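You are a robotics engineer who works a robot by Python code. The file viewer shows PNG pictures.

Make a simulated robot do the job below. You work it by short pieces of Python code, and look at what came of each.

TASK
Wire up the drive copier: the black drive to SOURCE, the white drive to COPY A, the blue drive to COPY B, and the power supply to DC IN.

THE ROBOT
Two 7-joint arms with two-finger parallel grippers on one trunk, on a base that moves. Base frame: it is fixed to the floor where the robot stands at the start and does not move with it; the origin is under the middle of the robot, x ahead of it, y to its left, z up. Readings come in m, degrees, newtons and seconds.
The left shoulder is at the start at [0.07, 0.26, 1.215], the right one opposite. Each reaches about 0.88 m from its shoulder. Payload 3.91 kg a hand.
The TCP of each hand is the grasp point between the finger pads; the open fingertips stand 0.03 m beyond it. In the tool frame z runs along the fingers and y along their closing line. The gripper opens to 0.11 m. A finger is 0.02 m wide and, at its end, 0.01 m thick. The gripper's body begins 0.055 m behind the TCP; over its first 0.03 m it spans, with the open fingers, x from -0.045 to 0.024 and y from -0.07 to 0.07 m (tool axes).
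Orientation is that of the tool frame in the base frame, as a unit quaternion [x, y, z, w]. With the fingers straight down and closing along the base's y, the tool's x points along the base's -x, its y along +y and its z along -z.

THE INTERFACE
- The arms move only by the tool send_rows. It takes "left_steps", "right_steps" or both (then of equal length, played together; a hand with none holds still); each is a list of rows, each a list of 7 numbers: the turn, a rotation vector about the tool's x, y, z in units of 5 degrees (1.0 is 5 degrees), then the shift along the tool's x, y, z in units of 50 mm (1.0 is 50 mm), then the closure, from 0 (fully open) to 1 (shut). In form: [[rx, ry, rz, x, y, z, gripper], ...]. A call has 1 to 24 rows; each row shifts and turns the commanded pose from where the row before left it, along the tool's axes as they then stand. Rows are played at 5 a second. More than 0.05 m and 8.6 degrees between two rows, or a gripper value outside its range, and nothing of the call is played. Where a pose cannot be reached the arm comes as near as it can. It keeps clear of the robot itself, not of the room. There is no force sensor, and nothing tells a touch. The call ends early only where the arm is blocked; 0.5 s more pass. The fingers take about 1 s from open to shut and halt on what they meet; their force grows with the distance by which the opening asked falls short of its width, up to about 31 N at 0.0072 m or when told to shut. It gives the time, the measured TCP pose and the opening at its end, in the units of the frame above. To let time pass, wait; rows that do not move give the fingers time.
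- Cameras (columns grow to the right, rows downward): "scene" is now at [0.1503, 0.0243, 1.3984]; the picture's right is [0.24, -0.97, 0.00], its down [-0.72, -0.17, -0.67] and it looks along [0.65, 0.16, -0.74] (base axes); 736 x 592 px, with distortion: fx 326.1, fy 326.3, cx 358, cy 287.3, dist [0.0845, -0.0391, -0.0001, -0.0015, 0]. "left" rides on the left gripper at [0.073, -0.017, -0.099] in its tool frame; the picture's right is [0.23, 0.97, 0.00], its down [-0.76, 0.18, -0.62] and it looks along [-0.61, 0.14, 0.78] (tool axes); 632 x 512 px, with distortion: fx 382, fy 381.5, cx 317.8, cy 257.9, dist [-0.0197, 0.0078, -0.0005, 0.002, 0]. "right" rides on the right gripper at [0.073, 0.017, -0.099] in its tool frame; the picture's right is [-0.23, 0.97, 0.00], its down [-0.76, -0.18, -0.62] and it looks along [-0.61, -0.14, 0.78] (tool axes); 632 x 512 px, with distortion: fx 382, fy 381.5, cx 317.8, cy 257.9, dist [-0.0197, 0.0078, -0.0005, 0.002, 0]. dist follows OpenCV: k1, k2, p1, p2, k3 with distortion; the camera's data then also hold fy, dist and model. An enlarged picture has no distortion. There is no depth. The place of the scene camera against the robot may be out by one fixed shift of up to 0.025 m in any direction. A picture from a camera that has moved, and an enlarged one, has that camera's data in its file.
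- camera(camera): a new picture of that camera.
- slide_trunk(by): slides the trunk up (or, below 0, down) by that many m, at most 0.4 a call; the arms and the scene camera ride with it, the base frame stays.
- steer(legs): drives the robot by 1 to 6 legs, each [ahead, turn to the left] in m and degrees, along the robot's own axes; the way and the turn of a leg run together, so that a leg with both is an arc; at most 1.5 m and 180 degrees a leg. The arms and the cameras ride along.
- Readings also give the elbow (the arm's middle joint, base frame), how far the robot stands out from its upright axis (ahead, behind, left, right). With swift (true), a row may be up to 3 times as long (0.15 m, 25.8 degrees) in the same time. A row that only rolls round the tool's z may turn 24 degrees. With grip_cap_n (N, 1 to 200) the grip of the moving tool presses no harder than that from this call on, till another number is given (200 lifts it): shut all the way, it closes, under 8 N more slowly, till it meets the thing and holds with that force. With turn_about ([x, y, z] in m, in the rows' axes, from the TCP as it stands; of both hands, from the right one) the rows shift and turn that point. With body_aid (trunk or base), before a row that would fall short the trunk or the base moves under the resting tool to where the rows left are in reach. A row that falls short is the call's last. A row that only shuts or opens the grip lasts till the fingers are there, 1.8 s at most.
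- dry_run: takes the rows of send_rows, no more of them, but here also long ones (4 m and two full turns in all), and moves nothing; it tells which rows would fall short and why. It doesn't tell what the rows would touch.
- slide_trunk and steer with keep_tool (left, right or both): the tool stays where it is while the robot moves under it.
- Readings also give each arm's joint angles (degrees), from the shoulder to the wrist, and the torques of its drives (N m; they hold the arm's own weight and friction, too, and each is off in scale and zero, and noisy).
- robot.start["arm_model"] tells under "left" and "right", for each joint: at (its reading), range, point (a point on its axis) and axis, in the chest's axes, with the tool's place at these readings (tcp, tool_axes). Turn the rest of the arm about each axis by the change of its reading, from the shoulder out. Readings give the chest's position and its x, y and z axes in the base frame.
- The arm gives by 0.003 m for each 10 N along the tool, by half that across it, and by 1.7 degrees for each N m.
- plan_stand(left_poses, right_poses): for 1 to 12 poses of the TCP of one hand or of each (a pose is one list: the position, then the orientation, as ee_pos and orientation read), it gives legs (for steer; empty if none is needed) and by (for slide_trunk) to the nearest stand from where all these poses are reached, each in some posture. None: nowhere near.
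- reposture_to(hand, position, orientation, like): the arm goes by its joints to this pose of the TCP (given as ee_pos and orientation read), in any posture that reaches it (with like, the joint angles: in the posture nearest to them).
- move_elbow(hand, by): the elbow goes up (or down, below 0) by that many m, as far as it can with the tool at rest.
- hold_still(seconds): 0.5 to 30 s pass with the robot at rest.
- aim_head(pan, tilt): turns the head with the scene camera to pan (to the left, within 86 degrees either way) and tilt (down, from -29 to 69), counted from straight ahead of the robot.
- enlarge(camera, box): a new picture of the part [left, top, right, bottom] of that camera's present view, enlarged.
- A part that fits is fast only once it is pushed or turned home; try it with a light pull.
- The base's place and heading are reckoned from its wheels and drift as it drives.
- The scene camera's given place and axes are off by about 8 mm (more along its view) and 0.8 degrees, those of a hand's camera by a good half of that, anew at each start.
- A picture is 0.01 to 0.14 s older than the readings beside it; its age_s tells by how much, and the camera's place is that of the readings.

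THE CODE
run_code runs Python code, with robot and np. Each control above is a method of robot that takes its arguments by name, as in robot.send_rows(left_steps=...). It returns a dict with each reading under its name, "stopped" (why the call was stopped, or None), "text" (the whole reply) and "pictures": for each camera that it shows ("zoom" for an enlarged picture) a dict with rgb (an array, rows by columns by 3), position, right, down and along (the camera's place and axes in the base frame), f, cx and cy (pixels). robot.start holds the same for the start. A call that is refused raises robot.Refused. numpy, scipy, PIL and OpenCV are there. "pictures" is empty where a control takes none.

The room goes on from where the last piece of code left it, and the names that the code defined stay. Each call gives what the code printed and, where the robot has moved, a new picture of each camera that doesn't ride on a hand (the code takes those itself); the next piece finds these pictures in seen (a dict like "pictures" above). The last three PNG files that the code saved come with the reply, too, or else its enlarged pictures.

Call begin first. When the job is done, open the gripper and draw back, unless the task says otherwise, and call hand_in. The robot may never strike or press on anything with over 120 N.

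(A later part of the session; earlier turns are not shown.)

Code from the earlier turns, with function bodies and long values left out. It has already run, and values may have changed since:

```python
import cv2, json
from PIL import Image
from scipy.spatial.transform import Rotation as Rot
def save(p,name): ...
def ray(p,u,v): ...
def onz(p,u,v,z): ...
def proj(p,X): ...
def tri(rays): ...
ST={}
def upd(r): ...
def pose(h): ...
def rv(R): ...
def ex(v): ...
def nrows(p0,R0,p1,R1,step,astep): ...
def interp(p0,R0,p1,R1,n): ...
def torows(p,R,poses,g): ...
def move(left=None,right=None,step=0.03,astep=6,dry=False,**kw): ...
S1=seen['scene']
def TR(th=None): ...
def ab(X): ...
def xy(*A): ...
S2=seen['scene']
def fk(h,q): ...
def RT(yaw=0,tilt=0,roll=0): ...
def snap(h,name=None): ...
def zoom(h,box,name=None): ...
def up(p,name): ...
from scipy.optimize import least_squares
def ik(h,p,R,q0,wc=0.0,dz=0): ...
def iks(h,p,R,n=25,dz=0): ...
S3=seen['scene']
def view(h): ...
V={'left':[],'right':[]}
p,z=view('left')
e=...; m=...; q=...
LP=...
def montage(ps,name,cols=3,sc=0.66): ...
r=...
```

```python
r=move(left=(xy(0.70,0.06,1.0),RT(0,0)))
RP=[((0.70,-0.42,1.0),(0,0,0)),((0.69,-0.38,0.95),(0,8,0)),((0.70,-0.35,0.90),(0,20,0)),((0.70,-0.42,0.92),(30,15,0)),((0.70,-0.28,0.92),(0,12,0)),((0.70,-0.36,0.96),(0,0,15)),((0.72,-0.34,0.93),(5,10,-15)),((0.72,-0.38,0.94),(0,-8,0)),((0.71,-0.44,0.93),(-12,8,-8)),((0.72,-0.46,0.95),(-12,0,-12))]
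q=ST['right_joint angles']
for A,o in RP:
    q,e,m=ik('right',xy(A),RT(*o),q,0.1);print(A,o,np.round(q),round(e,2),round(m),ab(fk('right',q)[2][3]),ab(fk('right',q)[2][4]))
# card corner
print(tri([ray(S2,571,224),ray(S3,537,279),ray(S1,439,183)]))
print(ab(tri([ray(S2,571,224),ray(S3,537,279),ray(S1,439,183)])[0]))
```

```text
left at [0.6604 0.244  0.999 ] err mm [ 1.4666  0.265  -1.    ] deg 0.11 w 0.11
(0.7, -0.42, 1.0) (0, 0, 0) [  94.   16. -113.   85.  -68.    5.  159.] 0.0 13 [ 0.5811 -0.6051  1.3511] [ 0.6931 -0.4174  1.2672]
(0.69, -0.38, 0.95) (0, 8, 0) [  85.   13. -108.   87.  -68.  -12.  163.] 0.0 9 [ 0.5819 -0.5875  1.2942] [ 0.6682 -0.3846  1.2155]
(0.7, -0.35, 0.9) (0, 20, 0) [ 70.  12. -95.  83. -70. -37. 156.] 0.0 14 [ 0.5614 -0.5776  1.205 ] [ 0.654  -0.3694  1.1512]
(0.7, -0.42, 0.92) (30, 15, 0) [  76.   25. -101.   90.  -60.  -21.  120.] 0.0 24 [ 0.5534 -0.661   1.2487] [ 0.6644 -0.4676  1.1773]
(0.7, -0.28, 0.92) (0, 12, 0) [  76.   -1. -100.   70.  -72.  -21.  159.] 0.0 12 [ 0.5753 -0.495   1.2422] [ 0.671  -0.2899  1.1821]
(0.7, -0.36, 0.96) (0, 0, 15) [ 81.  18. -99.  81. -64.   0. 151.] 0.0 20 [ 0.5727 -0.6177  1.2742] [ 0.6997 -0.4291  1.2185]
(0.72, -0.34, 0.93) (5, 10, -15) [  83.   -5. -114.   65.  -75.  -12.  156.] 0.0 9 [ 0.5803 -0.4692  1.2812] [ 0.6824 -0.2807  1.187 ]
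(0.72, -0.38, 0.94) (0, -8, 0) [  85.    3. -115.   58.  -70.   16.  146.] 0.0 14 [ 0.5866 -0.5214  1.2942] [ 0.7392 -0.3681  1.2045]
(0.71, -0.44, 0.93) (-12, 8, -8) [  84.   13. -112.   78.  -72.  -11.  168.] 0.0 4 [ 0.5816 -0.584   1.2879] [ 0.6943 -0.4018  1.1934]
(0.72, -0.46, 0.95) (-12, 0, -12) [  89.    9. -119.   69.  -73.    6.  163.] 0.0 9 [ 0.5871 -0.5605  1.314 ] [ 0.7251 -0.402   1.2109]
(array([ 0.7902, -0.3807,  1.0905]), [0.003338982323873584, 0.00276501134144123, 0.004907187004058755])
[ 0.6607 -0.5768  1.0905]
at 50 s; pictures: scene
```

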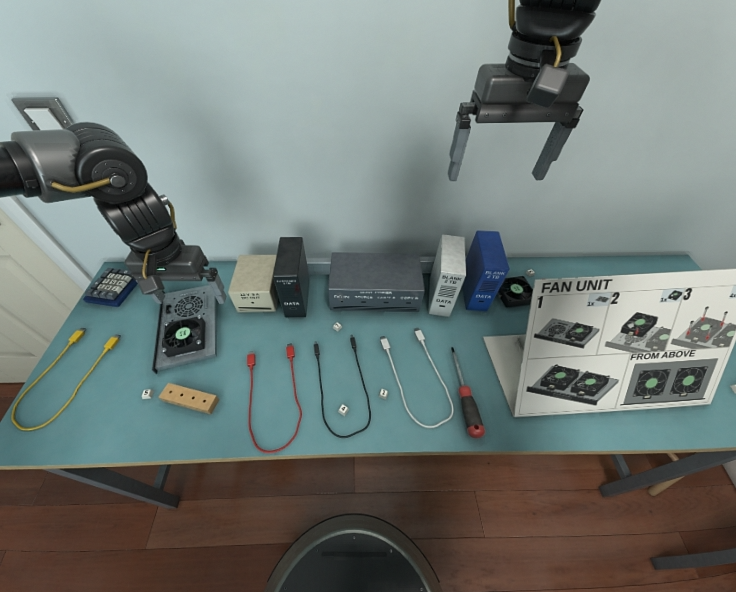

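```python
CARD=[np.array([0.66,-0.577,1.09]),np.array([0.66,-0.95,1.09]),np.array([0.545,-0.59,0.81])]
def segd(a0,a1,b0,b1):
    t=np.linspace(0,1,40)[:,None];A=a0+(a1-a0)*t;B=b0+(b1-b0)*t
    return np.linalg.norm(A[:,None]-B[None],axis=2).min()
def cardclr(h,q=None):
    p,R,pts=fk(h,ST[h+'_joint angles'] if q is None else q);P=[ab(x) for x in (pts[1],pts[3],pts[5],p)]
    return np.round([min(segd(P[i],P[i+1],CARD[0],CARD[j]) for j in(1,2)) for i in range(3)],3)
def settle(s=0.6): return upd(robot.hold_still(seconds=s))
RP=[((0.70,-0.40,1.0),(0,0,0)),((0.69,-0.37,0.95),(0,8,0)),((0.70,-0.33,0.92),(0,18,0)),((0.70,-0.39,0.93),(28,12,0)),((0.70,-0.28,0.92),(0,12,0)),((0.70,-0.34,0.96),(0,0,15)),((0.72,-0.34,0.93),(5,10,-15)),((0.72,-0.38,0.94),(0,-8,0)),((0.71,-0.44,0.94),(-12,8,-8)),((0.72,-0.46,0.97),(-12,0,-12))]
r=move(right=(xy(0.72,-0.40,1.15),RT(0,0)))
for A,o in RP:
    r=move(right=(xy(A),RT(*o)))
    settle(); c=cardclr('right'); print(c,ST['right_joint angles'])
    view('right')
    if c.min()<0.115: print('close');break
montage(V['right'][1::2],'m.png')
```

```text
right at [ 0.802  -0.1927  1.1489] err mm [ 1.6289  1.7378 -1.1   ] deg 0.28 w 0.1101
right at [ 0.7807 -0.2011  1.0013] err mm [-0.3892 -1.3511  1.3   ] deg 0.26 w 0.1101
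[0.285 0.194 0.179] [95.8, 12.4, -117.7, 85.2, -63.9, 7.6, 162.9]
right at [ 0.7631 -0.1721  0.9497] err mm [-0.3816  1.3816 -0.3   ] deg 0.34 w 0.1101
[0.226 0.172 0.208] [87.7, 11.1, -111.4, 87.8, -66.2, -9.2, 166.0]
right at [ 0.7626 -0.1319  0.9191] err mm [ 0.0997  0.3622 -0.9   ] deg 0.36 w 0.1101
[0.199 0.172 0.247] [81.5, 6.2, -111.0, 84.0, -63.0, -23.7, 166.8]
right at [ 0.7796 -0.191   0.9309] err mm [ 1.1663 -0.8921  0.9   ] deg 0.42 w 0.1101
[0.22  0.135 0.171] [85.3, 16.6, -113.7, 88.4, -56.4, -12.0, 132.4]
right at [ 0.7464 -0.0825  0.9228] err mm [-2.8225  1.5574  2.8   ] deg 0.28 w 0.1101
[0.211 0.204 0.299] [81.1, -1.9, -108.2, 72.9, -67.0, -15.3, 164.6]
right at [ 0.7663 -0.1424  0.9606] err mm [ 1.1441 -0.4968  0.6   ] deg 0.21 w 0.1101
[0.206 0.148 0.2  ] [82.1, 15.1, -101.3, 79.5, -62.1, 1.7, 153.9]
right at [ 0.7845 -0.1378  0.9292] err mm [ 0.0622 -1.208  -0.8   ] deg 0.22 w 0.1101
[0.237 0.221 0.268] [84.2, -5.3, -116.2, 65.6, -74.1, -10.2, 157.1]
right at [ 0.7949 -0.1739  0.9409] err mm [-0.16    1.2558  0.9   ] deg 0.27 w 0.1101
[0.215 0.173 0.215] [83.5, 3.0, -109.7, 55.4, -74.6, 12.2, 143.2]
right at [ 0.8015 -0.2354  0.9389] err mm [ 0.1476  0.2571 -1.1   ] deg 0.18 w 0.1101
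[0.213 0.14  0.163] [84.6, 13.2, -109.6, 79.3, -74.8, -10.9, 168.7]
right at [ 0.8154 -0.253   0.9692] err mm [-0.9045 -0.7165 -0.8   ] deg 0.28 w 0.1101
[0.244 0.163 0.152] [88.6, 10.0, -115.1, 69.8, -76.9, 3.5, 162.2]
at 71 s; pictures: scene, m.png
```

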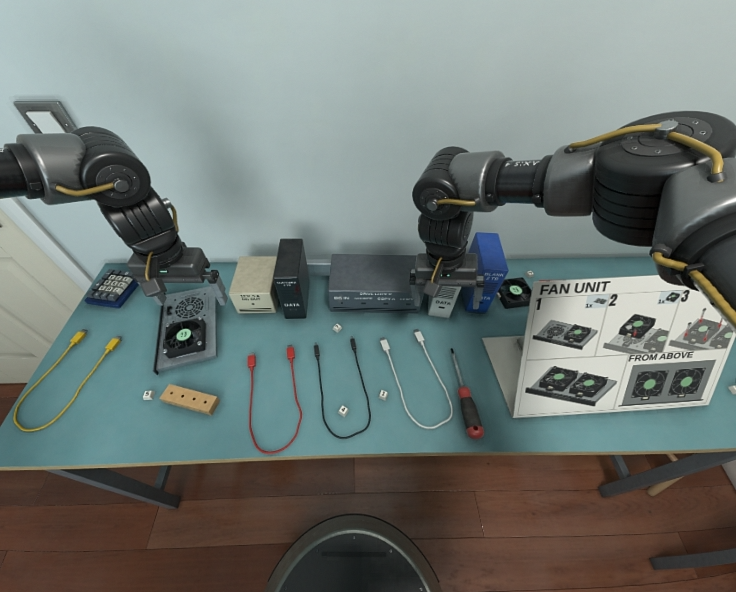

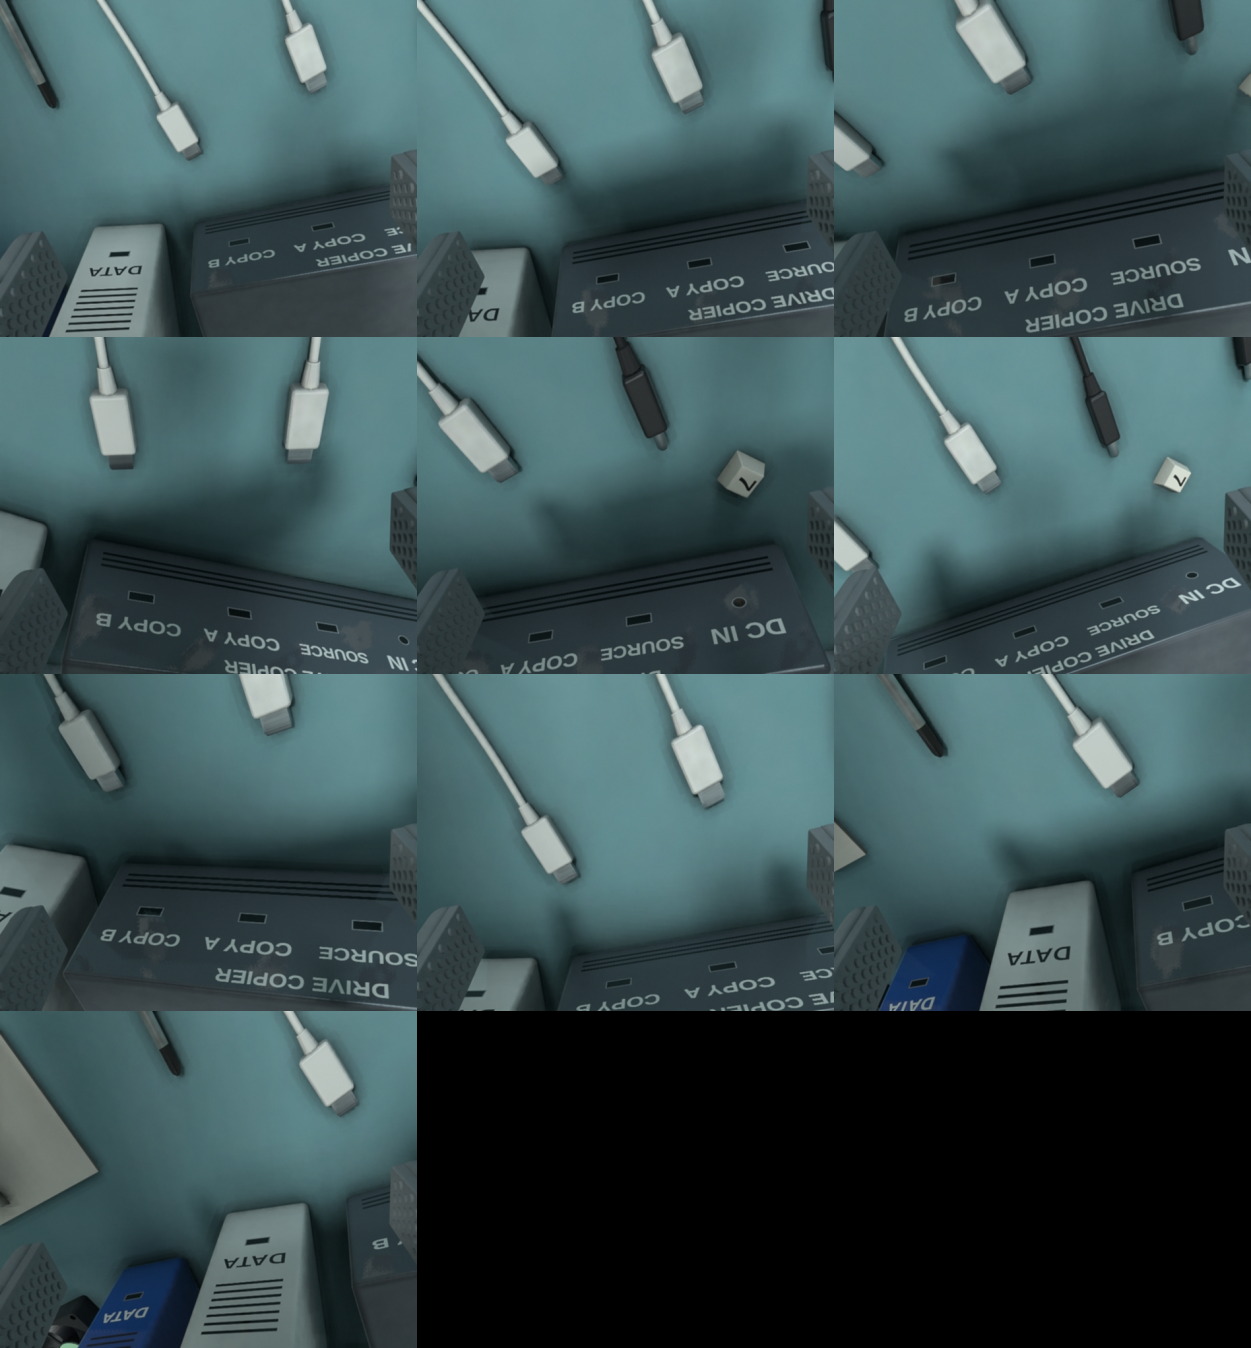

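```python
def m2p(x,y): return ((x%417+.5)/417*632-.5,(y%337+.5)/337*511-.5)
ZL=V['left'][1::2];ZR=V['right'][1::2]
raw={'blk':[('L',96,227),('L',579,250),('L',1038,261),('L',115,603),('L',670,612),('L',1016,583),('L',171,914),('L',579,939)],
'dco':[('L',231,272),('L',724,297),('L',295,595),('L',1161,659),('L',326,925),('L',741,996)],
'dci':[('L',1007,957),('R',403,639),('R',739,602),('R',1191,575)],
'src':[('L',925,959),('R',796,246),('R',1146,241),('R',327,627),('R',639,620),('R',1111,602),('R',367,925)],
'cpa':[('R',322,226),('R',699,263),('R',1042,261),('R',239,613),('R',540,636),('R',1025,631),('R',252,917),('R',722,966)],
'cpb':[('R',239,242),('R',607,278),('R',943,279),('R',141,597),('R',935,662),('R',150,911),('R',619,983),('R',1197,902)],
'wht':[('R',119,254),('R',13,891),('R',1042,930),('R',257,1240)],
'blu':[('R',922,983),('R',134,1296)]}
VIEWS=ZL+ZR
OBS=[]
for n,l in raw.items():
    for s,x,y in l:
        i=(y//337)*3+x//417+(0 if s=='L' else len(ZL)); OBS.append((n,i,*m2p(x,y)))
HE={'left':np.zeros(6),'right':np.zeros(6)}
def camR(p):
    M=np.stack([p['right'],p['down'],p['along']],1);u,s,vt=np.linalg.svd(M);return u@vt
def cor(p,he=None,d=None):
    """picture with corrected mount (and per-view correction)"""
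    he=HE[p['hand']] if he is None else he
    R=camR(p);o=np.array(p['position'])+R@he[:3];R=R@ex(he[3:])
    if d is None: d=p.get('d')
    if d is not None: o=o+d[:3];R=ex(d[3:])@R
    q=dict(p);q.update(position=o,right=R[:,0],down=R[:,1],along=R[:,2]);return q
def pin(c,X):
    X=np.atleast_2d(X)-c['position'];z=X@c['along']
    return np.stack([c['f']*(X@c['right'])/z+c['cx'],c['f']*(X@c['down'])/z+c['cy']],1)
LM={n:tri([ray(VIEWS[i],u,v) for m,i,u,v in OBS if m==n])[0] for n in raw}
def BA(OBS,spx=1.0,sp=0.0004,sr=0.1,fixhe=False):
    names=sorted({o[0] for o in OBS});vs=sorted({o[1] for o in OBS});ni={n:k for k,n in enumerate(names)}
    by={i:(np.array([ni[o[0]] for o in OBS if o[1]==i]),np.array([o[2:4] for o in OBS if o[1]==i])) for i in vs}
    x0=np.r_[HE['left'],HE['right'],np.zeros(6*len(vs)),np.concatenate([LM[n] for n in names])]
    sd=np.r_[[sp]*3,[np.radians(sr)]*3];sh=np.r_[[0.004]*3,[np.radians(0.5)]*3]
    def f(x,split=False):
        he={'left':x[:6],'right':x[6:12]};D=x[12:12+6*len(vs)].reshape(-1,6);X=x[12+6*len(vs):].reshape(-1,3)
        r=[(pin(cor(VIEWS[i],he[VIEWS[i]['hand']],D[k]),X[by[i][0]])-by[i][1]).ravel()/spx for k,i in enumerate(vs)]
        r=np.concatenate(r)
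        if split: return r*spx,D,X
        r=np.sign(r)*np.sqrt(2*4*(np.sqrt(1+r*r/4)-1))
        pri=np.r_[(x[:12]-x0[:12])/1e-7] if fixhe else np.r_[x[:6]/sh,x[6:12]/sh]
        return np.r_[r,(D/sd).ravel(),pri]
    s=least_squares(f,x0,x_scale=0.001,max_nfev=25);r,D,X=f(s.x,True)
    cov=np.sqrt(np.diag(np.linalg.pinv(s.jac.T@s.jac)))
    HE['left'],HE['right']=s.x[:6].copy(),s.x[6:12].copy()
    for k,i in enumerate(vs): VIEWS[i]['d']=D[k]
    for n in names: LM[n]=X[ni[n]]
    print('rms px',r.std(),'max',np.abs(r).max(),'view mm',D[:,:3].std()*1e3,'deg',np.degrees(D[:,3:].std()))
    for k,h in enumerate(HE): print(h,HE[h][:3]*1e3,np.degrees(HE[h][3:]),'+-',cov[6*k:6*k+3]*1e3,np.degrees(cov[6*k+3:6*k+6]))
    return s
s=BA(OBS)
for n in raw: print(n,ab(LM[n]))
```

```text
rms px 0.437844778119475 max 1.1059571951803377 view mm 0.14517354720237066 deg 0.04225951631875055
left [ 1.7169  0.6143 -3.2686] [-0.2042 -0.1472  0.1356] +- [1.8264 1.7826 2.2858] [0.3359 0.3509 0.3398]
right [ 0.3933 -0.8052  8.7212] [-0.2049 -0.0255  0.3909] +- [1.5485 1.6602 1.013 ] [0.3054 0.2975 0.195 ]
blk [ 0.7707 -0.113   0.844 ]
dco [ 0.7892 -0.0105  0.8431]
dci [ 0.7932 -0.2342  0.8434]
src [ 0.7913 -0.2895  0.8441]
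cpa [ 0.7891 -0.3467  0.8447]
cpb [ 0.788  -0.4037  0.8444]
wht [ 0.7787 -0.4879  0.8431]
blu [ 0.7935 -0.5868  0.8455]
at 71 s; pictures: none, as the robot has not moved
```

```python
def rect(p,X,e1,e2,w,h,res):
    """rectified patch: columns along e1, rows along e2"""
    c=cor(p) if p.get('hand') in HE else p
    us=(np.arange(int(round(w/res)))-(int(round(w/res))-1)/2)*res;vs=(np.arange(int(round(h/res)))-(int(round(h/res))-1)/2)*res
    G=X+us[None,:,None]*e1+vs[:,None,None]*e2
    uv=(proj(c,G.reshape(-1,3)) if 'dist' in c else pin(c,G.reshape(-1,3))).reshape(len(vs),len(us),2).astype(np.float32)
    im=np.asarray(p['rgb']).astype(np.uint8)
    return cv2.remap(im,uv[...,0],uv[...,1],cv2.INTER_CUBIC),uv
def gray(im): return cv2.cvtColor(im,cv2.COLOR_RGB2GRAY).astype(np.float32)
def inside(p,uv):
    H,W=p['rgb'].shape[:2];return uv[...,0].min()>1 and uv[...,0].max()<W-2 and uv[...,1].min()>1 and uv[...,1].max()<H-2
def match(p,X,e1,e2,T,res,srch=0.004):
    h,w=T.shape;n=int(srch/res)
    im,uv=rect(p,X,e1,e2,(w+2*n)*res,(h+2*n)*res,res)
    if not inside(p,uv[n:-n,n:-n]): return None,0
    M=cv2.matchTemplate(gray(im),T,cv2.TM_CCOEFF_NORMED);j,i=np.unravel_index(M.argmax(),M.shape)
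    if i in(0,2*n) or j in(0,2*n): return None,0
    di=.5*(M[j,i-1]-M[j,i+1])/(M[j,i-1]-2*M[j,i]+M[j,i+1]);dj=.5*(M[j-1,i]-M[j+1,i])/(M[j-1,i]-2*M[j,i]+M[j+1,i])
    return X+(i+di-n)*res*e1+(j+dj-n)*res*e2,M[j,i]
EZ=np.array([0,0,1.]);EB=xy(0,1,0);EA=xy(1,0,0)
FE1=-xy(np.sin(np.radians(1.8)),np.cos(np.radians(1.8)),0)
ims=[rect(VIEWS[i],LM[n],FE1,-EZ,0.06,0.09,0.0002)[0] for n,i in (('dco',3),('blk',2),('dci',13),('src',11),('cpa',11),('cpb',11),('wht',17),('blu',18))]
Image.fromarray(np.vstack([np.hstack(ims[:4]),np.hstack(ims[4:])])).save('m.png')
```

```text
at 71 s; pictures: m.png
```

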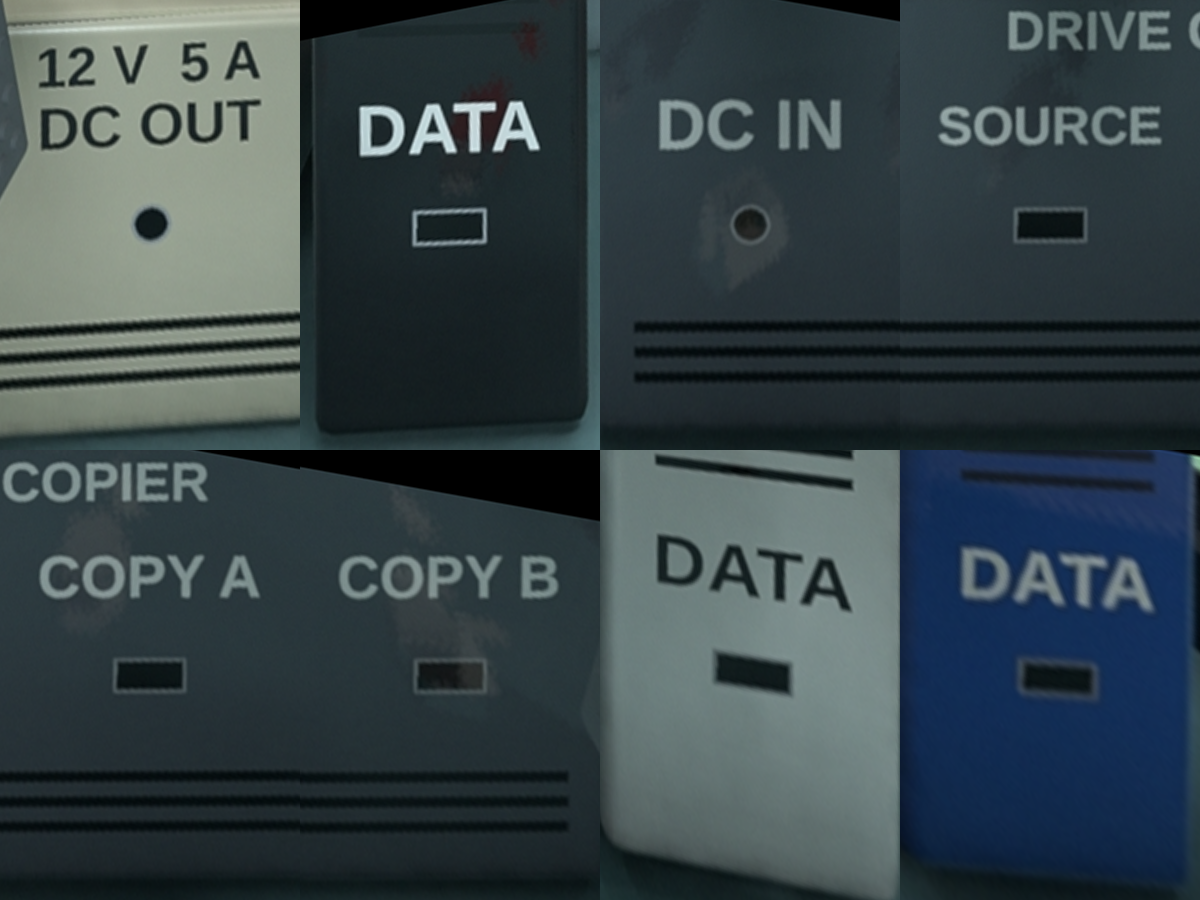

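```python
def E1(yaw): return -xy(-np.sin(np.radians(yaw)),np.cos(np.radians(yaw)),0)   # picture-right on a face whose inward normal has this yaw
def NIN(yaw): return xy(np.cos(np.radians(yaw)),np.sin(np.radians(yaw)),0)
def faceyaw(p,X,w=0.042,zc=0.012,h=0.036,rng=np.arange(-14,14.1,0.25)):
    sc=[]
    for y in rng:
        im,uv=rect(p,X+zc*EZ,E1(y),-EZ,w,h,0.00015)
        if not inside(p,uv): return None
        g=np.diff(cv2.GaussianBlur(gray(im),(0,0),1),axis=0);sc.append((g.mean(1)**2).sum()/(g**2).sum()*g.shape[1])
    return rng[int(np.argmax(sc))]
YAW={}
for n in raw:
    ys=[faceyaw(VIEWS[i],LM[n]) for m,i,u,v in OBS if m==n];print(n,ys)
    YAW[n]=np.median([y for y in ys if y is not None])
print(YAW)
```

```text
blk [np.float64(1.5), np.float64(1.5), np.float64(1.5), np.float64(1.5), None, np.float64(1.5), np.float64(1.5), np.float64(1.5)]
dco [np.float64(1.5), None, np.float64(1.75), None, np.float64(1.5), None]
dci [np.float64(-0.75), None, np.float64(-1.5), None]
src [np.float64(-1.0), None, np.float64(-1.5), None, None, np.float64(-1.5), None]
cpa [np.float64(-1.5), np.float64(-1.5), np.float64(-1.5), np.float64(-2.0), None, None, np.float64(-1.5), None]
cpb [np.float64(-1.5), np.float64(-1.25), None, np.float64(-1.75), None, np.float64(-1.5), None, None]
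wht [np.float64(-10.5), None, np.float64(-10.5), np.float64(-10.5)]
blu [None, np.float64(-4.75)]
{'blk': np.float64(1.5), 'dco': np.float64(1.5), 'dci': np.float64(-1.125), 'src': np.float64(-1.5), 'cpa': np.float64(-1.5), 'cpb': np.float64(-1.5), 'wht': np.float64(-10.5), 'blu': np.float64(-4.75)}
at 71 s; pictures: none, as the robot has not moved
```

```python
YAW['dci']=-1.5
REF={'dco':3,'blk':2,'dci':13,'src':11,'cpa':11,'cpb':11,'wht':17,'blu':18}
RES=0.0002
PAT={}
def addpat(n,p,X,e1,e2,w,h):
    T,uv=rect(p,X,e1,e2,w,h,RES)
    if inside(p,uv): PAT[n]=(e1,e2,gray(T));LM[n]=X
for n,i in REF.items():
    p=VIEWS[i];e=E1(YAW[n]);X=LM[n].copy()
    # centre on the port by point symmetry
    for it in range(2):
        T=gray(rect(p,X,e,-EZ,0.018,0.010,0.0001)[0])[::-1,::-1].copy();X2,sc=match(p,X,e,-EZ,T,0.0001,0.003);X=(X+X2)/2
    print(n,(X-LM[n])*1e3,sc)
    addpat(n,p,X,e,-EZ,0.020,0.012)
    for k,du in enumerate((-0.012,0,0.012)): addpat(n+'_t%d'%k,p,X+du*e+0.019*EZ,e,-EZ,0.016,0.013)
addpat('dco_u0',VIEWS[3],LM['dco']-0.014*E1(1.5)+0.031*EZ,E1(1.5),-EZ,0.02,0.011)
addpat('dco_u1',VIEWS[3],LM['dco']+0.014*E1(1.5)+0.031*EZ,E1(1.5),-EZ,0.02,0.011)
addpat('dci_l',VIEWS[13],LM['dci']-0.022*E1(-1.5)-0.025*EZ,E1(-1.5),-EZ,0.012,0.016)
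addpat('cpb_l',VIEWS[11],LM['cpb']+0.023*E1(-1.5)-0.025*EZ,E1(-1.5),-EZ,0.012,0.016)
addpat('cp_u0',VIEWS[11],LM['src']+0.004*E1(-1.5)+0.039*EZ,E1(-1.5),-EZ,0.02,0.011)
addpat('cp_u1',VIEWS[11],LM['cpa']+0.0*E1(-1.5)+0.039*EZ,E1(-1.5),-EZ,0.02,0.011)
def track(names,idx,th=0.85,srch=0.003):
    O=[]
    for n in names:
        e1,e2,T=PAT[n]
        for i in idx:
            X,sc=match(VIEWS[i],LM[n],e1,e2,T,RES,srch)
            if sc>th: O.append((n,i,*pin(cor(VIEWS[i]),X)[0]))
    return [o for o in O if sum(x[0]==o[0] for x in O)>=2]
OBS2=track(list(PAT),range(len(VIEWS)));print(len(OBS2))
s=BA(OBS2,spx=0.3)
for n in raw: print(n,ab(LM[n]))
ims=[rect(VIEWS[i],xy(a,b,0.811),-EB,-EA,0.12,0.08,0.0002)[0] for i,a,b in ((0,0.68,-0.07),(5,0.69,-0.15),(8,0.71,-0.22),(12,0.70,-0.39))]
Image.fromarray(np.vstack([np.hstack(ims[:2]),np.hstack(ims[2:])])).save('m.png')
```

```text
dco [ 0.0731 -0.2407  0.1763] 0.99843246
blk [-0.0083  0.0273 -0.4428] 0.9860923
dci [ 0.0198 -0.0801  0.0696] 0.8175292
src [ 0.032  -0.1293 -0.0452] 0.98956645
cpa [-0.0036  0.0145 -0.1176] 0.97907025
cpb [ 0.0087 -0.0352 -0.2138] 0.74667627
wht [ 0.0392 -0.4571  0.4524] 0.9899136
Traceback (most recent call last):
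  File "code20", line 13, in <module>
    T=gray(rect(p,X,e,-EZ,0.018,0.010,0.0001)[0])[::-1,::-1].copy();X2,sc=match(p,X,e,-EZ,T,0.0001,0.003);X=(X+X2)/2
                                                                                                             ~^~~
TypeError: unsupported operand type(s) for +: 'float' and 'NoneType'
at 71 s; pictures: none, as the robot has not moved
```

```python
def onplane(c,u,v,X,nrm):
    o,w=ray(c,u,v);return o+w*((X-o)@nrm)/(w@nrm)
n='blu';p=VIEWS[18];e=E1(YAW[n]);X=LM[n]+0.0015*e-0.001*EZ
for it in range(2):
    T=gray(rect(p,X,e,-EZ,0.018,0.010,0.0001)[0])[::-1,::-1].copy();X2,sc=match(p,X,e,-EZ,T,0.0001,0.004);X=(X+X2)/2
print((X-LM[n])*1e3,sc)
addpat(n,p,X,e,-EZ,0.020,0.012)
for k,du in enumerate((-0.012,0,0.012)): addpat(n+'_t%d'%k,p,X+du*e+0.019*EZ,e,-EZ,0.016,0.013)
addpat('dco_u0',VIEWS[3],LM['dco']-0.014*E1(1.5)+0.031*EZ,E1(1.5),-EZ,0.02,0.011)
addpat('dco_u1',VIEWS[3],LM['dco']+0.014*E1(1.5)+0.031*EZ,E1(1.5),-EZ,0.02,0.011)
addpat('dci_l',VIEWS[13],LM['dci']-0.022*E1(-1.5)-0.025*EZ,E1(-1.5),-EZ,0.012,0.016)
addpat('cpb_l',VIEWS[11],LM['cpb']+0.023*E1(-1.5)-0.025*EZ,E1(-1.5),-EZ,0.012,0.016)
addpat('cp_u0',VIEWS[11],LM['src']+0.004*E1(-1.5)+0.039*EZ,E1(-1.5),-EZ,0.02,0.011)
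addpat('cp_u1',VIEWS[11],LM['cpa']+0.0*E1(-1.5)+0.039*EZ,E1(-1.5),-EZ,0.02,0.011)
def track(names,idx,th=0.85,srch=0.003):
    O=[]
    for n in names:
        e1,e2,T=PAT[n]
        for i in idx:
            X,sc=match(VIEWS[i],LM[n],e1,e2,T,RES,srch)
            if sc>th: O.append((n,i,*pin(cor(VIEWS[i]),X)[0]))
    return [o for o in O if sum(x[0]==o[0] for x in O)>=2]
OBS2=track(list(PAT),range(len(VIEWS)));print(len(OBS2))
s=BA(OBS2,spx=0.3)
for n in raw: print(n,ab(LM[n]))
ims=[rect(VIEWS[i],xy(a,b,0.811),-EB,-EA,0.12,0.08,0.0002)[0] for i,a,b in ((0,0.67,-0.07),(5,0.68,-0.15),(8,0.70,-0.22),(12,0.69,-0.39))]
Image.fromarray(np.vstack([np.hstack(ims[:2]),np.hstack(ims[2:])])).save('m.png')
```

```text
[ 0.2748 -1.4615 -0.6398] 0.9883886
179
rms px 0.061851891278630514 max 0.310928785481309 view mm 0.30481223513580263 deg 0.0491869574442094
left [ 1.589   1.3989 -5.124 ] [-0.1558  0.1193  0.3297] +- [1.0868 0.964  0.8389] [0.1777 0.1831 0.1278]
right [1.5475 0.0545 8.7482] [-0.0314  0.0286  0.2039] +- [0.7813 0.8535 0.6918] [0.1534 0.1447 0.1157]
blk [ 0.7703 -0.1121  0.8446]
dco [ 0.7883 -0.0094  0.8446]
dci [ 0.7924 -0.233   0.8442]
src [ 0.7912 -0.2883  0.8442]
cpa [ 0.7899 -0.3455  0.8443]
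cpb [ 0.7885 -0.4026  0.8443]
wht [ 0.7781 -0.486   0.8449]
blu [ 0.793  -0.5861  0.8459]
at 71 s; pictures: m.png
```

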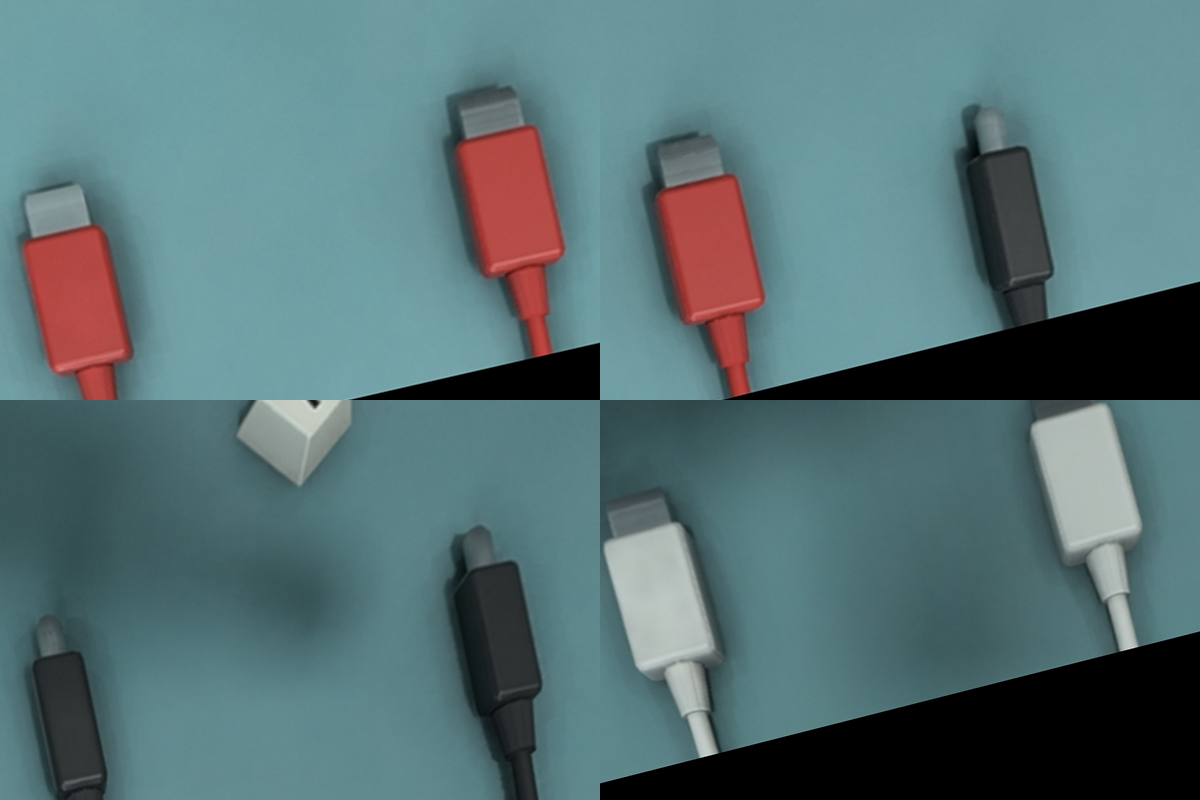

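```python
r=move(right=(xy(0.72,-0.40,1.10),RT(0,0)))
r=move(right=(xy(0.80,-0.50,1.26),RT(0,0)))
settle()
S4=robot.camera(camera='scene')['pictures']['scene']
Z1=zoom('scene',[220,230,370,350]);Z2=zoom('scene',[370,220,520,340]);Z3=zoom('scene',[440,240,680,430])
```

```text
right at [ 0.8007 -0.1939  1.1021] err mm [0.3289 0.5378 2.1   ] deg 0.38 w 0.1101
right at [ 0.9047 -0.2688  1.2597] err mm [ 0.6456  0.8028 -0.3   ] deg 0.43 w 0.1101
at 75 s; pictures: scene, 119_zoom.png, 120_zoom.png, 121_zoom.png
```

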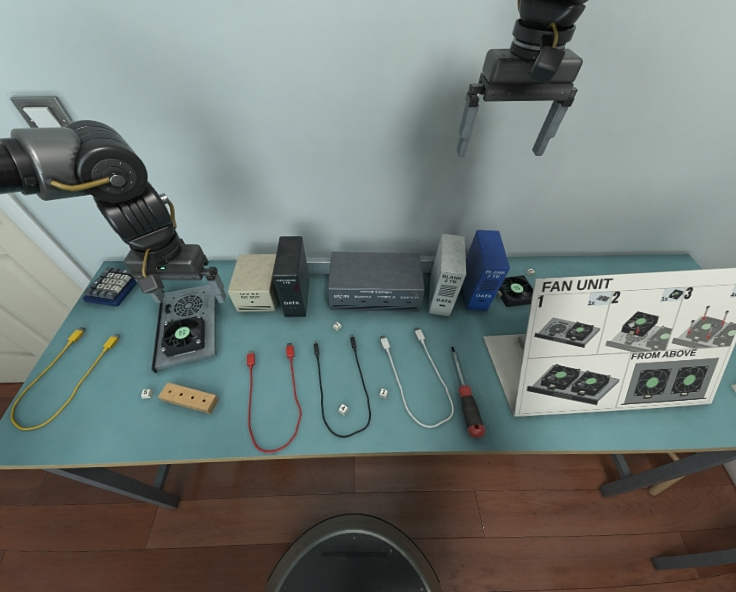

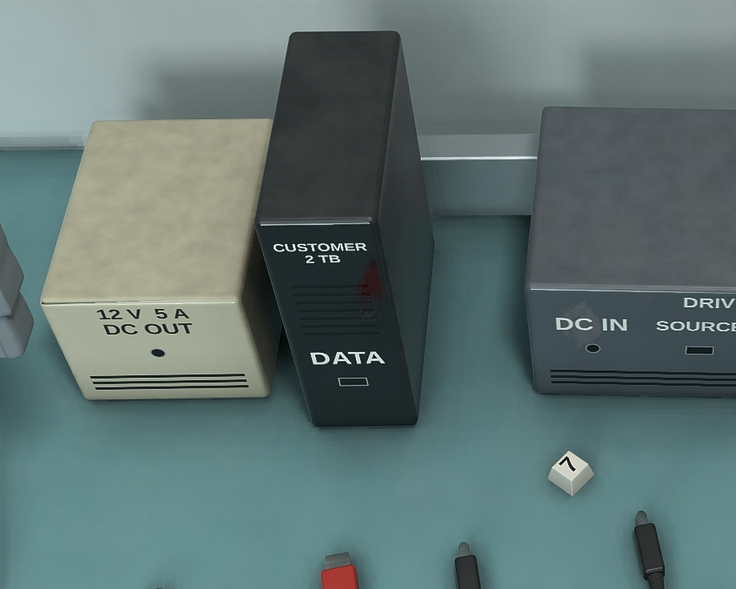

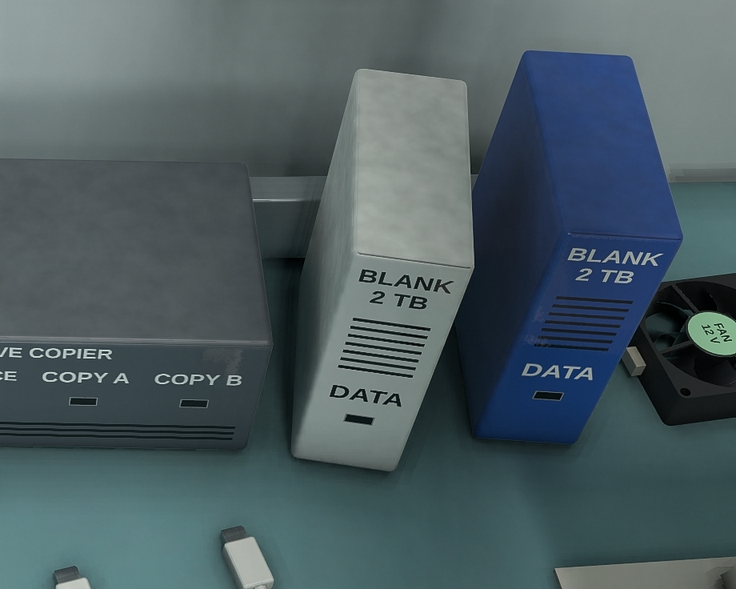

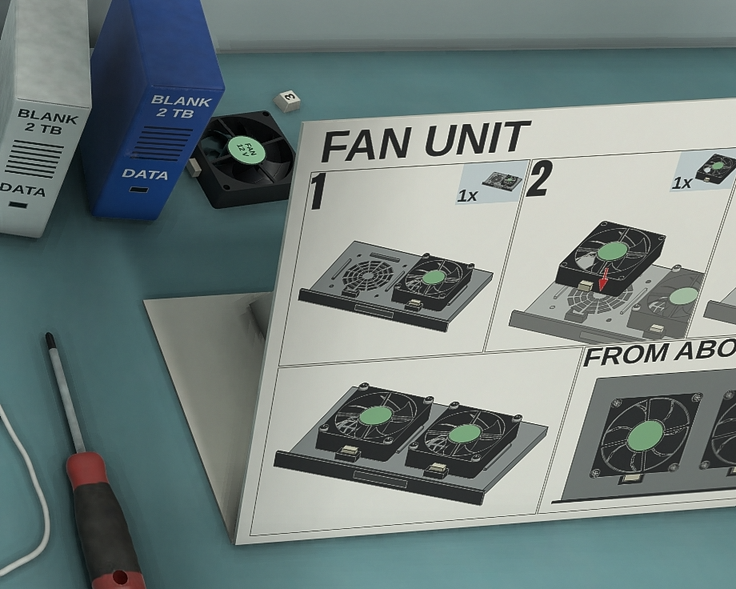

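```python
ZT=0.8025
cb=onz(cor(VIEWS[18]),*m2p(98,1171),ZT+0.001);print('card base corner',ab(cb))
sdt,e=tri([ray(cor(VIEWS[9]),*m2p(54,105)),ray(cor(VIEWS[17]),*m2p(941,753)),ray(cor(VIEWS[18]),*m2p(179,1073))]);print('sd tip',ab(sdt),e)
k7,e=tri([ray(cor(VIEWS[13]),*m2p(749,484)),ray(cor(VIEWS[14]),*m2p(1178,482)),ray(cor(VIEWS[4]),*m2p(490,455)),ray(cor(VIEWS[8]),*m2p(1018,860))]);print('k7',ab(k7),e)
so=[(Z1,LM['dco'],158,352.5),(Z1,LM['blk'],353,382),(Z1,LM['dci'],593,348),(Z1,LM['src'],699,350),(Z2,LM['cpa'],83,401.5),(Z2,LM['cpb'],194,404),(Z2,LM['wht'],359,420),(Z2,LM['blu'],547.5,396),(Z2,cb,555,568),(Z3,sdt,48,334),(Z1,k7,569,464)]
def f(x): return np.r_[np.concatenate([pin(cor(p,x),X)[0]-[u,v] for p,X,u,v in so])/1.5,x[:3]/0.015,x[3:]/0.014]
s=least_squares(f,np.zeros(6),x_scale=0.001);HE['scene']=s.x;print(s.x[:3]*1e3,np.degrees(s.x[3:]),f(s.x)[:-6]*1.5)
for p in(S2,S3,S4): p['hand']='scene'
c=cor(Z3);A0=onz(c,236,544,ZT);A1=onz(c,736,507,ZT);B0=onz(c,144,300,ZT)
d=(A1-A0)/np.linalg.norm(A1-A0);top=onplane(c,302,122,A0,d)
print(ab(A0),ab(A1),ab(B0),'top',ab(top),'yaw',np.degrees(np.arctan2(ab(d)[0],-ab(d)[1])))
print(ab(tri([ray(cor(S2),571,224),ray(c,302,122)])[0]))
print('blue top',ab(onplane(cor(Z2),625,235,LM['blu'],NIN(YAW['blu']))),'cop top',ab(onplane(cor(Z2),150,339,LM['cpb'],NIN(-1.5))),'psu',ab(onplane(cor(Z1),150,303,LM['dco'],NIN(1.5))))
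c=cor(S4)
for n,(u,v) in dict(y1=(76,335),y2=(111,342),yb=(25,430),k5=(146,393),wood1=(160,390),wood2=(215,405),rb=(272,451),bb=(345,436),k4=(343,409),k1=(383,393),wb=(432,427),sd=(476,432),edge=(350,455),tray1=(154,370),tray2=(214,356)).items(): print(n,ab(onz(c,u,v,ZT+0.005)))
```

```text
card base corner [ 0.7158 -0.5829  0.8035]
sd tip [ 0.6845 -0.5021  0.8022] [0.00041133567174849323, 0.0003582141799372273, 0.0005249120111042053]
k7 [ 0.7452 -0.22    0.8078] [0.0011975239875681558, 0.0008580513505509796, 0.0008699020327290616, 0.000671550601911658]
[ 0.9662 11.4547  6.9278] [-0.1302  0.0102 -0.4745] [ 0.2189  0.5095  0.4915 -0.2136 -0.1841  0.2133  0.7129  0.3088  0.4531 -0.1114  0.1994 -0.3444  0.4097 -0.3959  0.455  -0.1513 -1.0533 -0.383   0.0459
  1.1639 -1.7189 -0.1356]
[ 0.5252 -0.5996  0.8025] [ 0.5506 -0.9544  0.8025] [ 0.7161 -0.5842  0.8025] top [ 0.6767 -0.5887  1.0613] yaw 4.106042606477068
[ 0.6712 -0.5843  1.0675]
blue top [ 0.793  -0.5859  0.9671] cop top [ 0.7893 -0.3745  0.8957] psu [ 0.7885 -0.015   0.8853]
y1 [0.7186 0.3946 0.8075]
y2 [0.6989 0.3059 0.8075]
yb [0.5024 0.3765 0.8075]
k5 [0.5744 0.1756 0.8075]
wood1 [0.5805 0.1494 0.8075]
wood2 [0.5463 0.025  0.8075]
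rb [ 0.4572 -0.1088  0.8075]
bb [ 0.4826 -0.2485  0.8075]
k4 [ 0.5351 -0.2428  0.8075]
k1 [ 0.5691 -0.3288  0.8075]
wb [ 0.5002 -0.4244  0.8075]
sd [ 0.4919 -0.5107  0.8075]
edge [ 0.449  -0.259   0.8075]
tray1 [0.6266 0.1803 0.8075]
tray2 [0.6595 0.0598 0.8075]
at 75 s; pictures: none, as the robot has not moved
```

```python
CARD=[np.array([0.675,-0.587,1.064]),np.array([0.702,-0.97,1.064]),np.array([0.525,-0.60,0.803])]
q=ST['left_joint angles']
for A,o in (((0.68,0.0,1.0),(-45,20,0)),((0.68,-0.02,1.0),(-90,40,0)),((0.68,-0.05,1.02),(-90,60,0))):
    q,e,m=ik('left',xy(A),RT(*o),q,0.1);print(A,o,np.round(q),round(e,2),round(m),ab(fk('left',q)[2][3]),ab(fk('left',q)[2][5]))
r=move(right=[(xy(0.72,-0.40,1.10),RT(0,0)),(xy(0.71,-0.36,0.98),RT(0,0)),(xy(0.72,-0.34,0.90),RT(0,20))])
print(cardclr('right'),ST['right_joint angles'])
r=move(left=[(xy(0.68,0.0,1.0),RT(-45,20)),(xy(0.68,-0.02,1.02),RT(-90,55))])
settle()
PL=snap('left');up(PL,'l.png')
```

```text
(0.68, 0.0, 1.0) (-45, 20, 0) [  84.   48. -100.  106.  -58.  -11.  100.] 0.0 26 [0.4874 0.2525 1.3047] [0.6341 0.0459 1.1786]
(0.68, -0.02, 1.0) (-90, 40, 0) [ 76.  50. -92.  91. -51.  21.  43.] 0.0 33 [0.473  0.2607 1.2704] [0.68   0.1021 1.1456]
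(0.68, -0.05, 1.02) (-90, 60, 0) [ 64.  51. -80.  87. -43.  34.  40.] 0.0 41 [0.4529 0.2655 1.228 ] [0.68   0.1145 1.115 ]
right at [ 0.785  -0.1374  0.8989] err mm [ 0.5622 -0.808  -1.1   ] deg 0.34 w 0.1101
[0.215 0.183 0.247] [78.6, 6.7, -111.2, 78.8, -59.6, -26.1, 160.6]
left at [0.6616 0.164  1.0195] err mm [ 0.704   2.7037 -0.5   ] deg 0.52 w 0.11
at 84 s; pictures: scene, l.png
```

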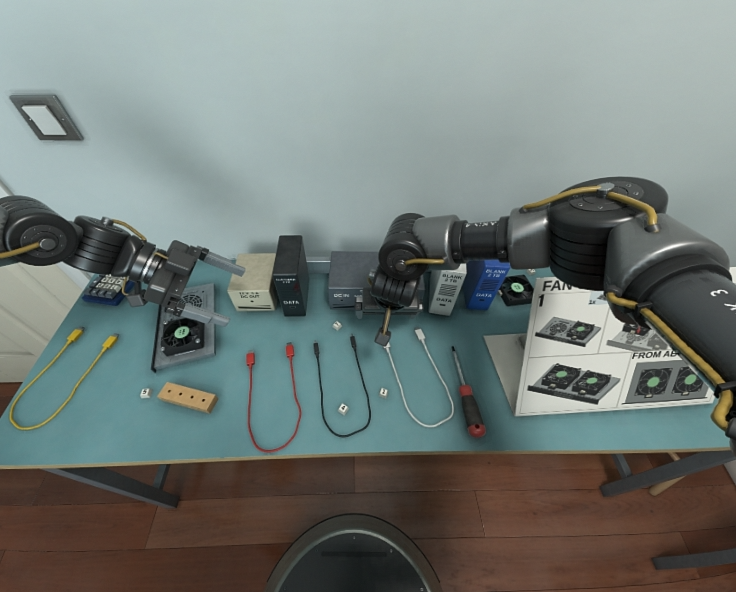

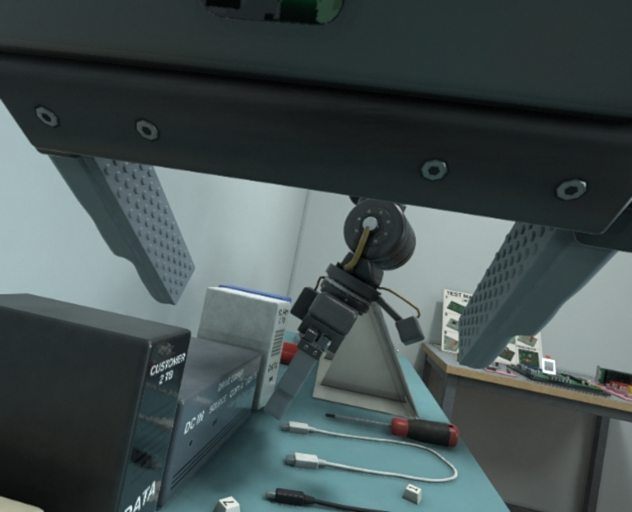

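```python
ZP=zoom('left',[190,70,400,330])
p,R=pose('right')
def gridimg(pic,X,e1,e2,w,h,res,step,x0,y0):
    im=rect(pic,X,e1,e2,w,h,res)[0].copy();H,W=im.shape[:2]
    for k in range(-40,41):
        u=int(round((k*step-x0)/res+(W-1)/2));v=int(round((k*step-y0)/res+(H-1)/2))
        col=(255,255,0) if k==0 else (255,80,80)
        if 0<=u<W: im[::3,u]=col;cv2.putText(im,'%d'%round(k*step*1e3),(u+2,12),0,0.38,(255,255,0))
        if 0<=v<H: im[v,::3]=col;cv2.putText(im,'%d'%round(k*step*1e3),(2,v-2),0,0.38,(255,255,0))
    return im
im=gridimg(ZP,p+R@[0.02,0,-0.11],R[:,0],R[:,2],0.24,0.32,0.00035,0.02,0.02,-0.11)
Image.fromarray(im).save('m.png')
ZF=zoom('left',[310,70,370,130]);up(ZF,'l.png')
```

```text
at 84 s; pictures: m.png, l.png
```

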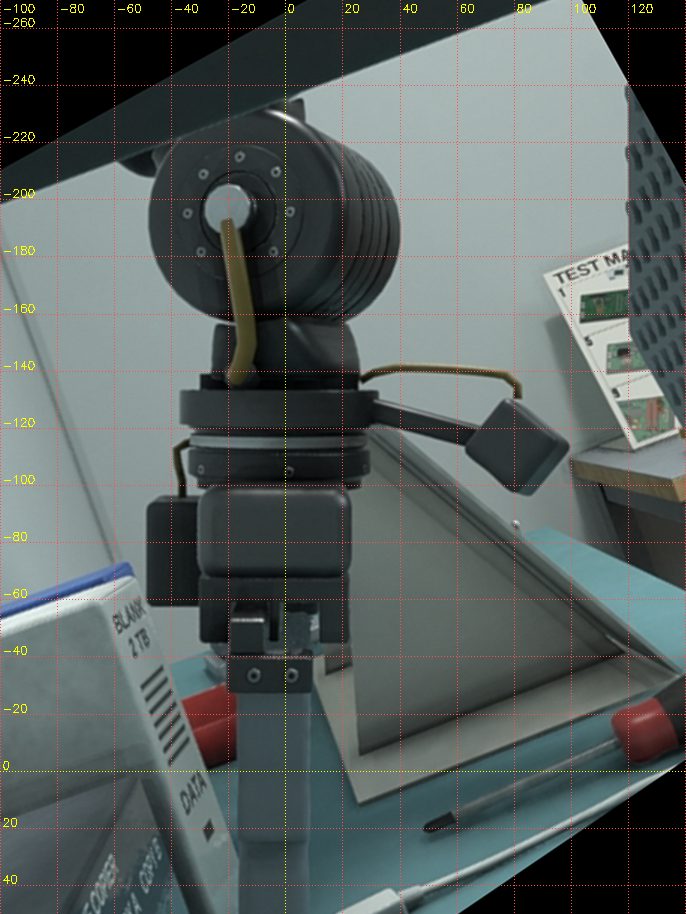

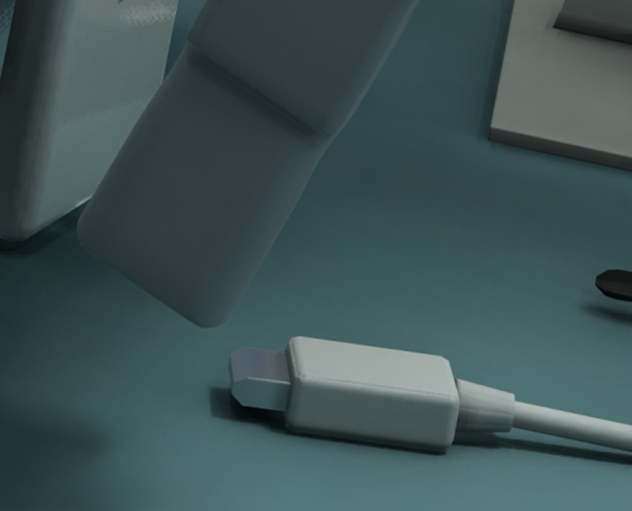

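```python
from scipy.spatial import ConvexHull
from scipy.ndimage import map_coordinates
SPH=np.array([[np.cos(a)*np.cos(b),np.sin(a)*np.cos(b),np.sin(b)] for a in np.radians(np.arange(0,360,30)) for b in np.radians([-60,-30,0,30,60])]+[[0,0,1],[0,0,-1]])
DIM={'usb':dict(L=0.027,W=0.016,H=0.010,r=0.001,l=0.010,w=0.012,h=0.0048),'dc':dict(L=0.027,W=0.010,H=0.010,r=0.001,l=0.010,w=0.0055,h=0.0055)}
def parts(D):
    r=D['r'];C=np.array([[x,y,z] for x in(-D['L']+r,-r) for y in(-D['W']/2+r,D['W']/2-r) for z in(-D['H']/2+r,D['H']/2-r)])
    body=(C[:,None]+r*SPH[None]).reshape(-1,3);an=np.radians(np.arange(0,360,20))
    if D['w']>0.008: tip=np.array([[x,y*(D['w']/2-c),z*(D['h']/2-c)] for x,c in((0,0),(D['l']-0.002,0),(D['l'],0.001)) for y in(-1,1) for z in(-1,1)])
    else: tip=np.array([[x,np.cos(a)*(D['w']/2-c),np.sin(a)*(D['w']/2-c)] for x,c in((0,0),(D['l']-0.002,0),(D['l'],0.0012)) for a in an])
    rel=np.array([[x,np.cos(a)*rr,np.sin(a)*rr] for x,rr in((-D['L'],0.0042),(-D['L']-0.011,0.0028)) for a in an])
    return body,tip,rel
def P2(c,X): return proj(c,X) if 'dist' in c else pin(c,X)
def hull(uv): return uv[ConvexHull(uv).vertices]
def tableness(p):
    if 'tn' not in p:
        im=cv2.GaussianBlur(np.asarray(p['rgb']).astype(np.float32),(0,0),0.8);gb=(im[...,1]+im[...,2])/2
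        p['tn']=np.clip((np.minimum(im[...,1],im[...,2]*1.15)-im[...,0])/(gb+4),-0.05,0.4);p['sm']=im
    return p['tn']
def edgepts(p,X,R,D,srch,mode='tn',which=0,mask=None):
    c=cor(p);U=[P2(c,q@R.T+X) for q in parts(D)];Hh=hull(U[which]);oth=[hull(u).astype(np.float32) for k,u in enumerate(U) if k!=which]
    tn=tableness(p);out=[];sc=c['f']/((X-c['position'])@c['along']);n=max(3,srch*sc);ts=np.arange(-n,n+.01,0.25);Hi,Wi=tn.shape
    for a,b in zip(Hh,np.roll(Hh,-1,0)):
        l=np.linalg.norm(b-a)
        if l<0.0015*sc: continue
        nr=np.array([b[1]-a[1],a[0]-b[0]])/l
        if nr@(a-Hh.mean(0))<0: nr=-nr
        for t in np.linspace(0.08,0.92,max(2,int(l/sc/0.0012))):
            m=a+(b-a)*t
            if not(n+2<m[0]<Wi-n-2 and n+2<m[1]<Hi-n-2): continue
            if any(cv2.pointPolygonTest(o,(float(m[0]),float(m[1])),True)>-0.001*sc for o in oth): continue
            if mask is not None and mask(m): continue
            S=m+ts[:,None]*nr
            if mode=='tn': g=np.gradient(map_coordinates(tn,S.T[::-1],order=1))*4*100
            else: g=np.linalg.norm([np.gradient(map_coordinates(p['sm'][...,k],S.T[::-1],order=1)) for k in range(3)],axis=0)*4
            g=np.convolve(g,np.ones(5)/5,'same');k=np.argmax(g*(1-0.4*(ts/n)**2))
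            if g[k]>1.5: out.append((S[k],nr,sc))
    return out
def YR(yaw,pitch=0,roll=0): return TR()@ex([0,0,np.radians(yaw)])@ex([0,np.radians(pitch),0])@ex([np.radians(roll),0,0])
def fitgen(pics,x0,model,prior,srchs=(0.004,0.002,0.001,0.0008),mode='tn',mask=None):
    x=np.array(x0,float);cs=[cor(p) for p in pics]
    for sr in srchs:
        X,R,D=model(x);E=[edgepts(p,X,R,D,sr,mode,0,mask) for p in pics]
        def f(x):
            X,R,D=model(x);B=parts(D)[0]@R.T+X;r=[]
            for c,e in zip(cs,E):
                if not e: continue
                U=P2(c,B);S=np.array([k[0] for k in e]);N=np.array([k[1] for k in e])
                r.append(((U@N.T).max(0)-(S*N).sum(1))/e[0][2]*1e3)
            return np.r_[np.concatenate(r),prior(x)]
        s=least_squares(f,x,loss='soft_l1',f_scale=sr*1e3/5,diff_step=None,x_scale=1.0);x=s.x
    r=f(x);print('n',[len(e) for e in E],'med|r| mm',np.round(np.median(np.abs(r)),3));return x
def overlay(p,X,R,D,sz=400,ext=0.06,extra=None):
    c=cor(p);ctr=P2(c,X-R[:,0]*0.01)[0];half=ext/2*c['f']/((X-c['position'])@c['along']);k=sz/(2*half)
    M=np.array([[k,0,sz/2-k*ctr[0]],[0,k,sz/2-k*ctr[1]]]);im=cv2.warpAffine(np.asarray(p['rgb']).astype(np.uint8),M,(sz,sz),flags=cv2.INTER_CUBIC)
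    for q in parts(D):
        Hh=hull(P2(c,q@R.T+X))@M[:,:2].T+M[:,2];cv2.polylines(im,[np.round(Hh*16).astype(np.int32)],True,(0,255,0),1,cv2.LINE_AA,4)
    if extra is not None:
        for e in extra: cv2.polylines(im,[np.round((P2(c,e)@M[:,:2].T+M[:,2])*16).astype(np.int32)],True,(255,0,255),1,cv2.LINE_AA,4)
    return im[::-1,::-1]
def tile(ims,name,cols=3):
    ims=list(ims)
    while len(ims)%cols: ims.append(ims[0]*0)
    Image.fromarray(np.vstack([np.hstack(ims[i:i+cols]) for i in range(0,len(ims),cols)])).save(name)
def fitdim(pics,a,b,yaw,kind):
    def model(x): return xy(x[0]/1e3,x[1]/1e3,x[2]/1e3),YR(x[3],x[7]),dict(DIM[kind],L=x[4]/1e3,W=x[5]/1e3,H=x[6]/1e3)
    D=DIM[kind];x=fitgen(pics,[a*1e3,b*1e3,807,yaw,D['L']*1e3,D['W']*1e3,D['H']*1e3,0],model,lambda x:[0.01*x[7]]);print(x,'table z',x[2]-x[6]/2);return model(x)
ims=[]
for idx,a,b,y,k in (((0,1,3,4,5,7),0.683,-0.109,11,'usb'),((9,10,11,12,13,14,16),0.705,-0.337,13,'usb'),((0,1,5,7,8),0.688,-0.176,9,'dc')):
    pics=[VIEWS[i] for i in idx];m=fitdim(pics,a,b,y,k);ims+=[overlay(p,*m) for p in (pics[1],pics[3],pics[4])]
tile(ims,'m.png')
```

```text
n [31, 29, 24, 32, 31, 26] med|r| mm 0.45
[ 681.1304 -107.7234  803.8629   25.2865   25.6056   15.0967    8.1408    4.8522] table z 799.7924925646744
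n [46, 41, 42, 46, 39, 46, 45] med|r| mm 0.368
[ 701.8583 -336.0672  803.9478   22.3432   26.2212   16.3497    3.2892   10.4498] table z 802.303210073284
n [42, 48, 48, 50, 43] med|r| mm 0.189
[ 689.4164 -172.1587  808.2444    9.7577   27.0757    9.3993    1.9963    1.1658] table z 807.2462861392844
at 84 s; pictures: m.png
```

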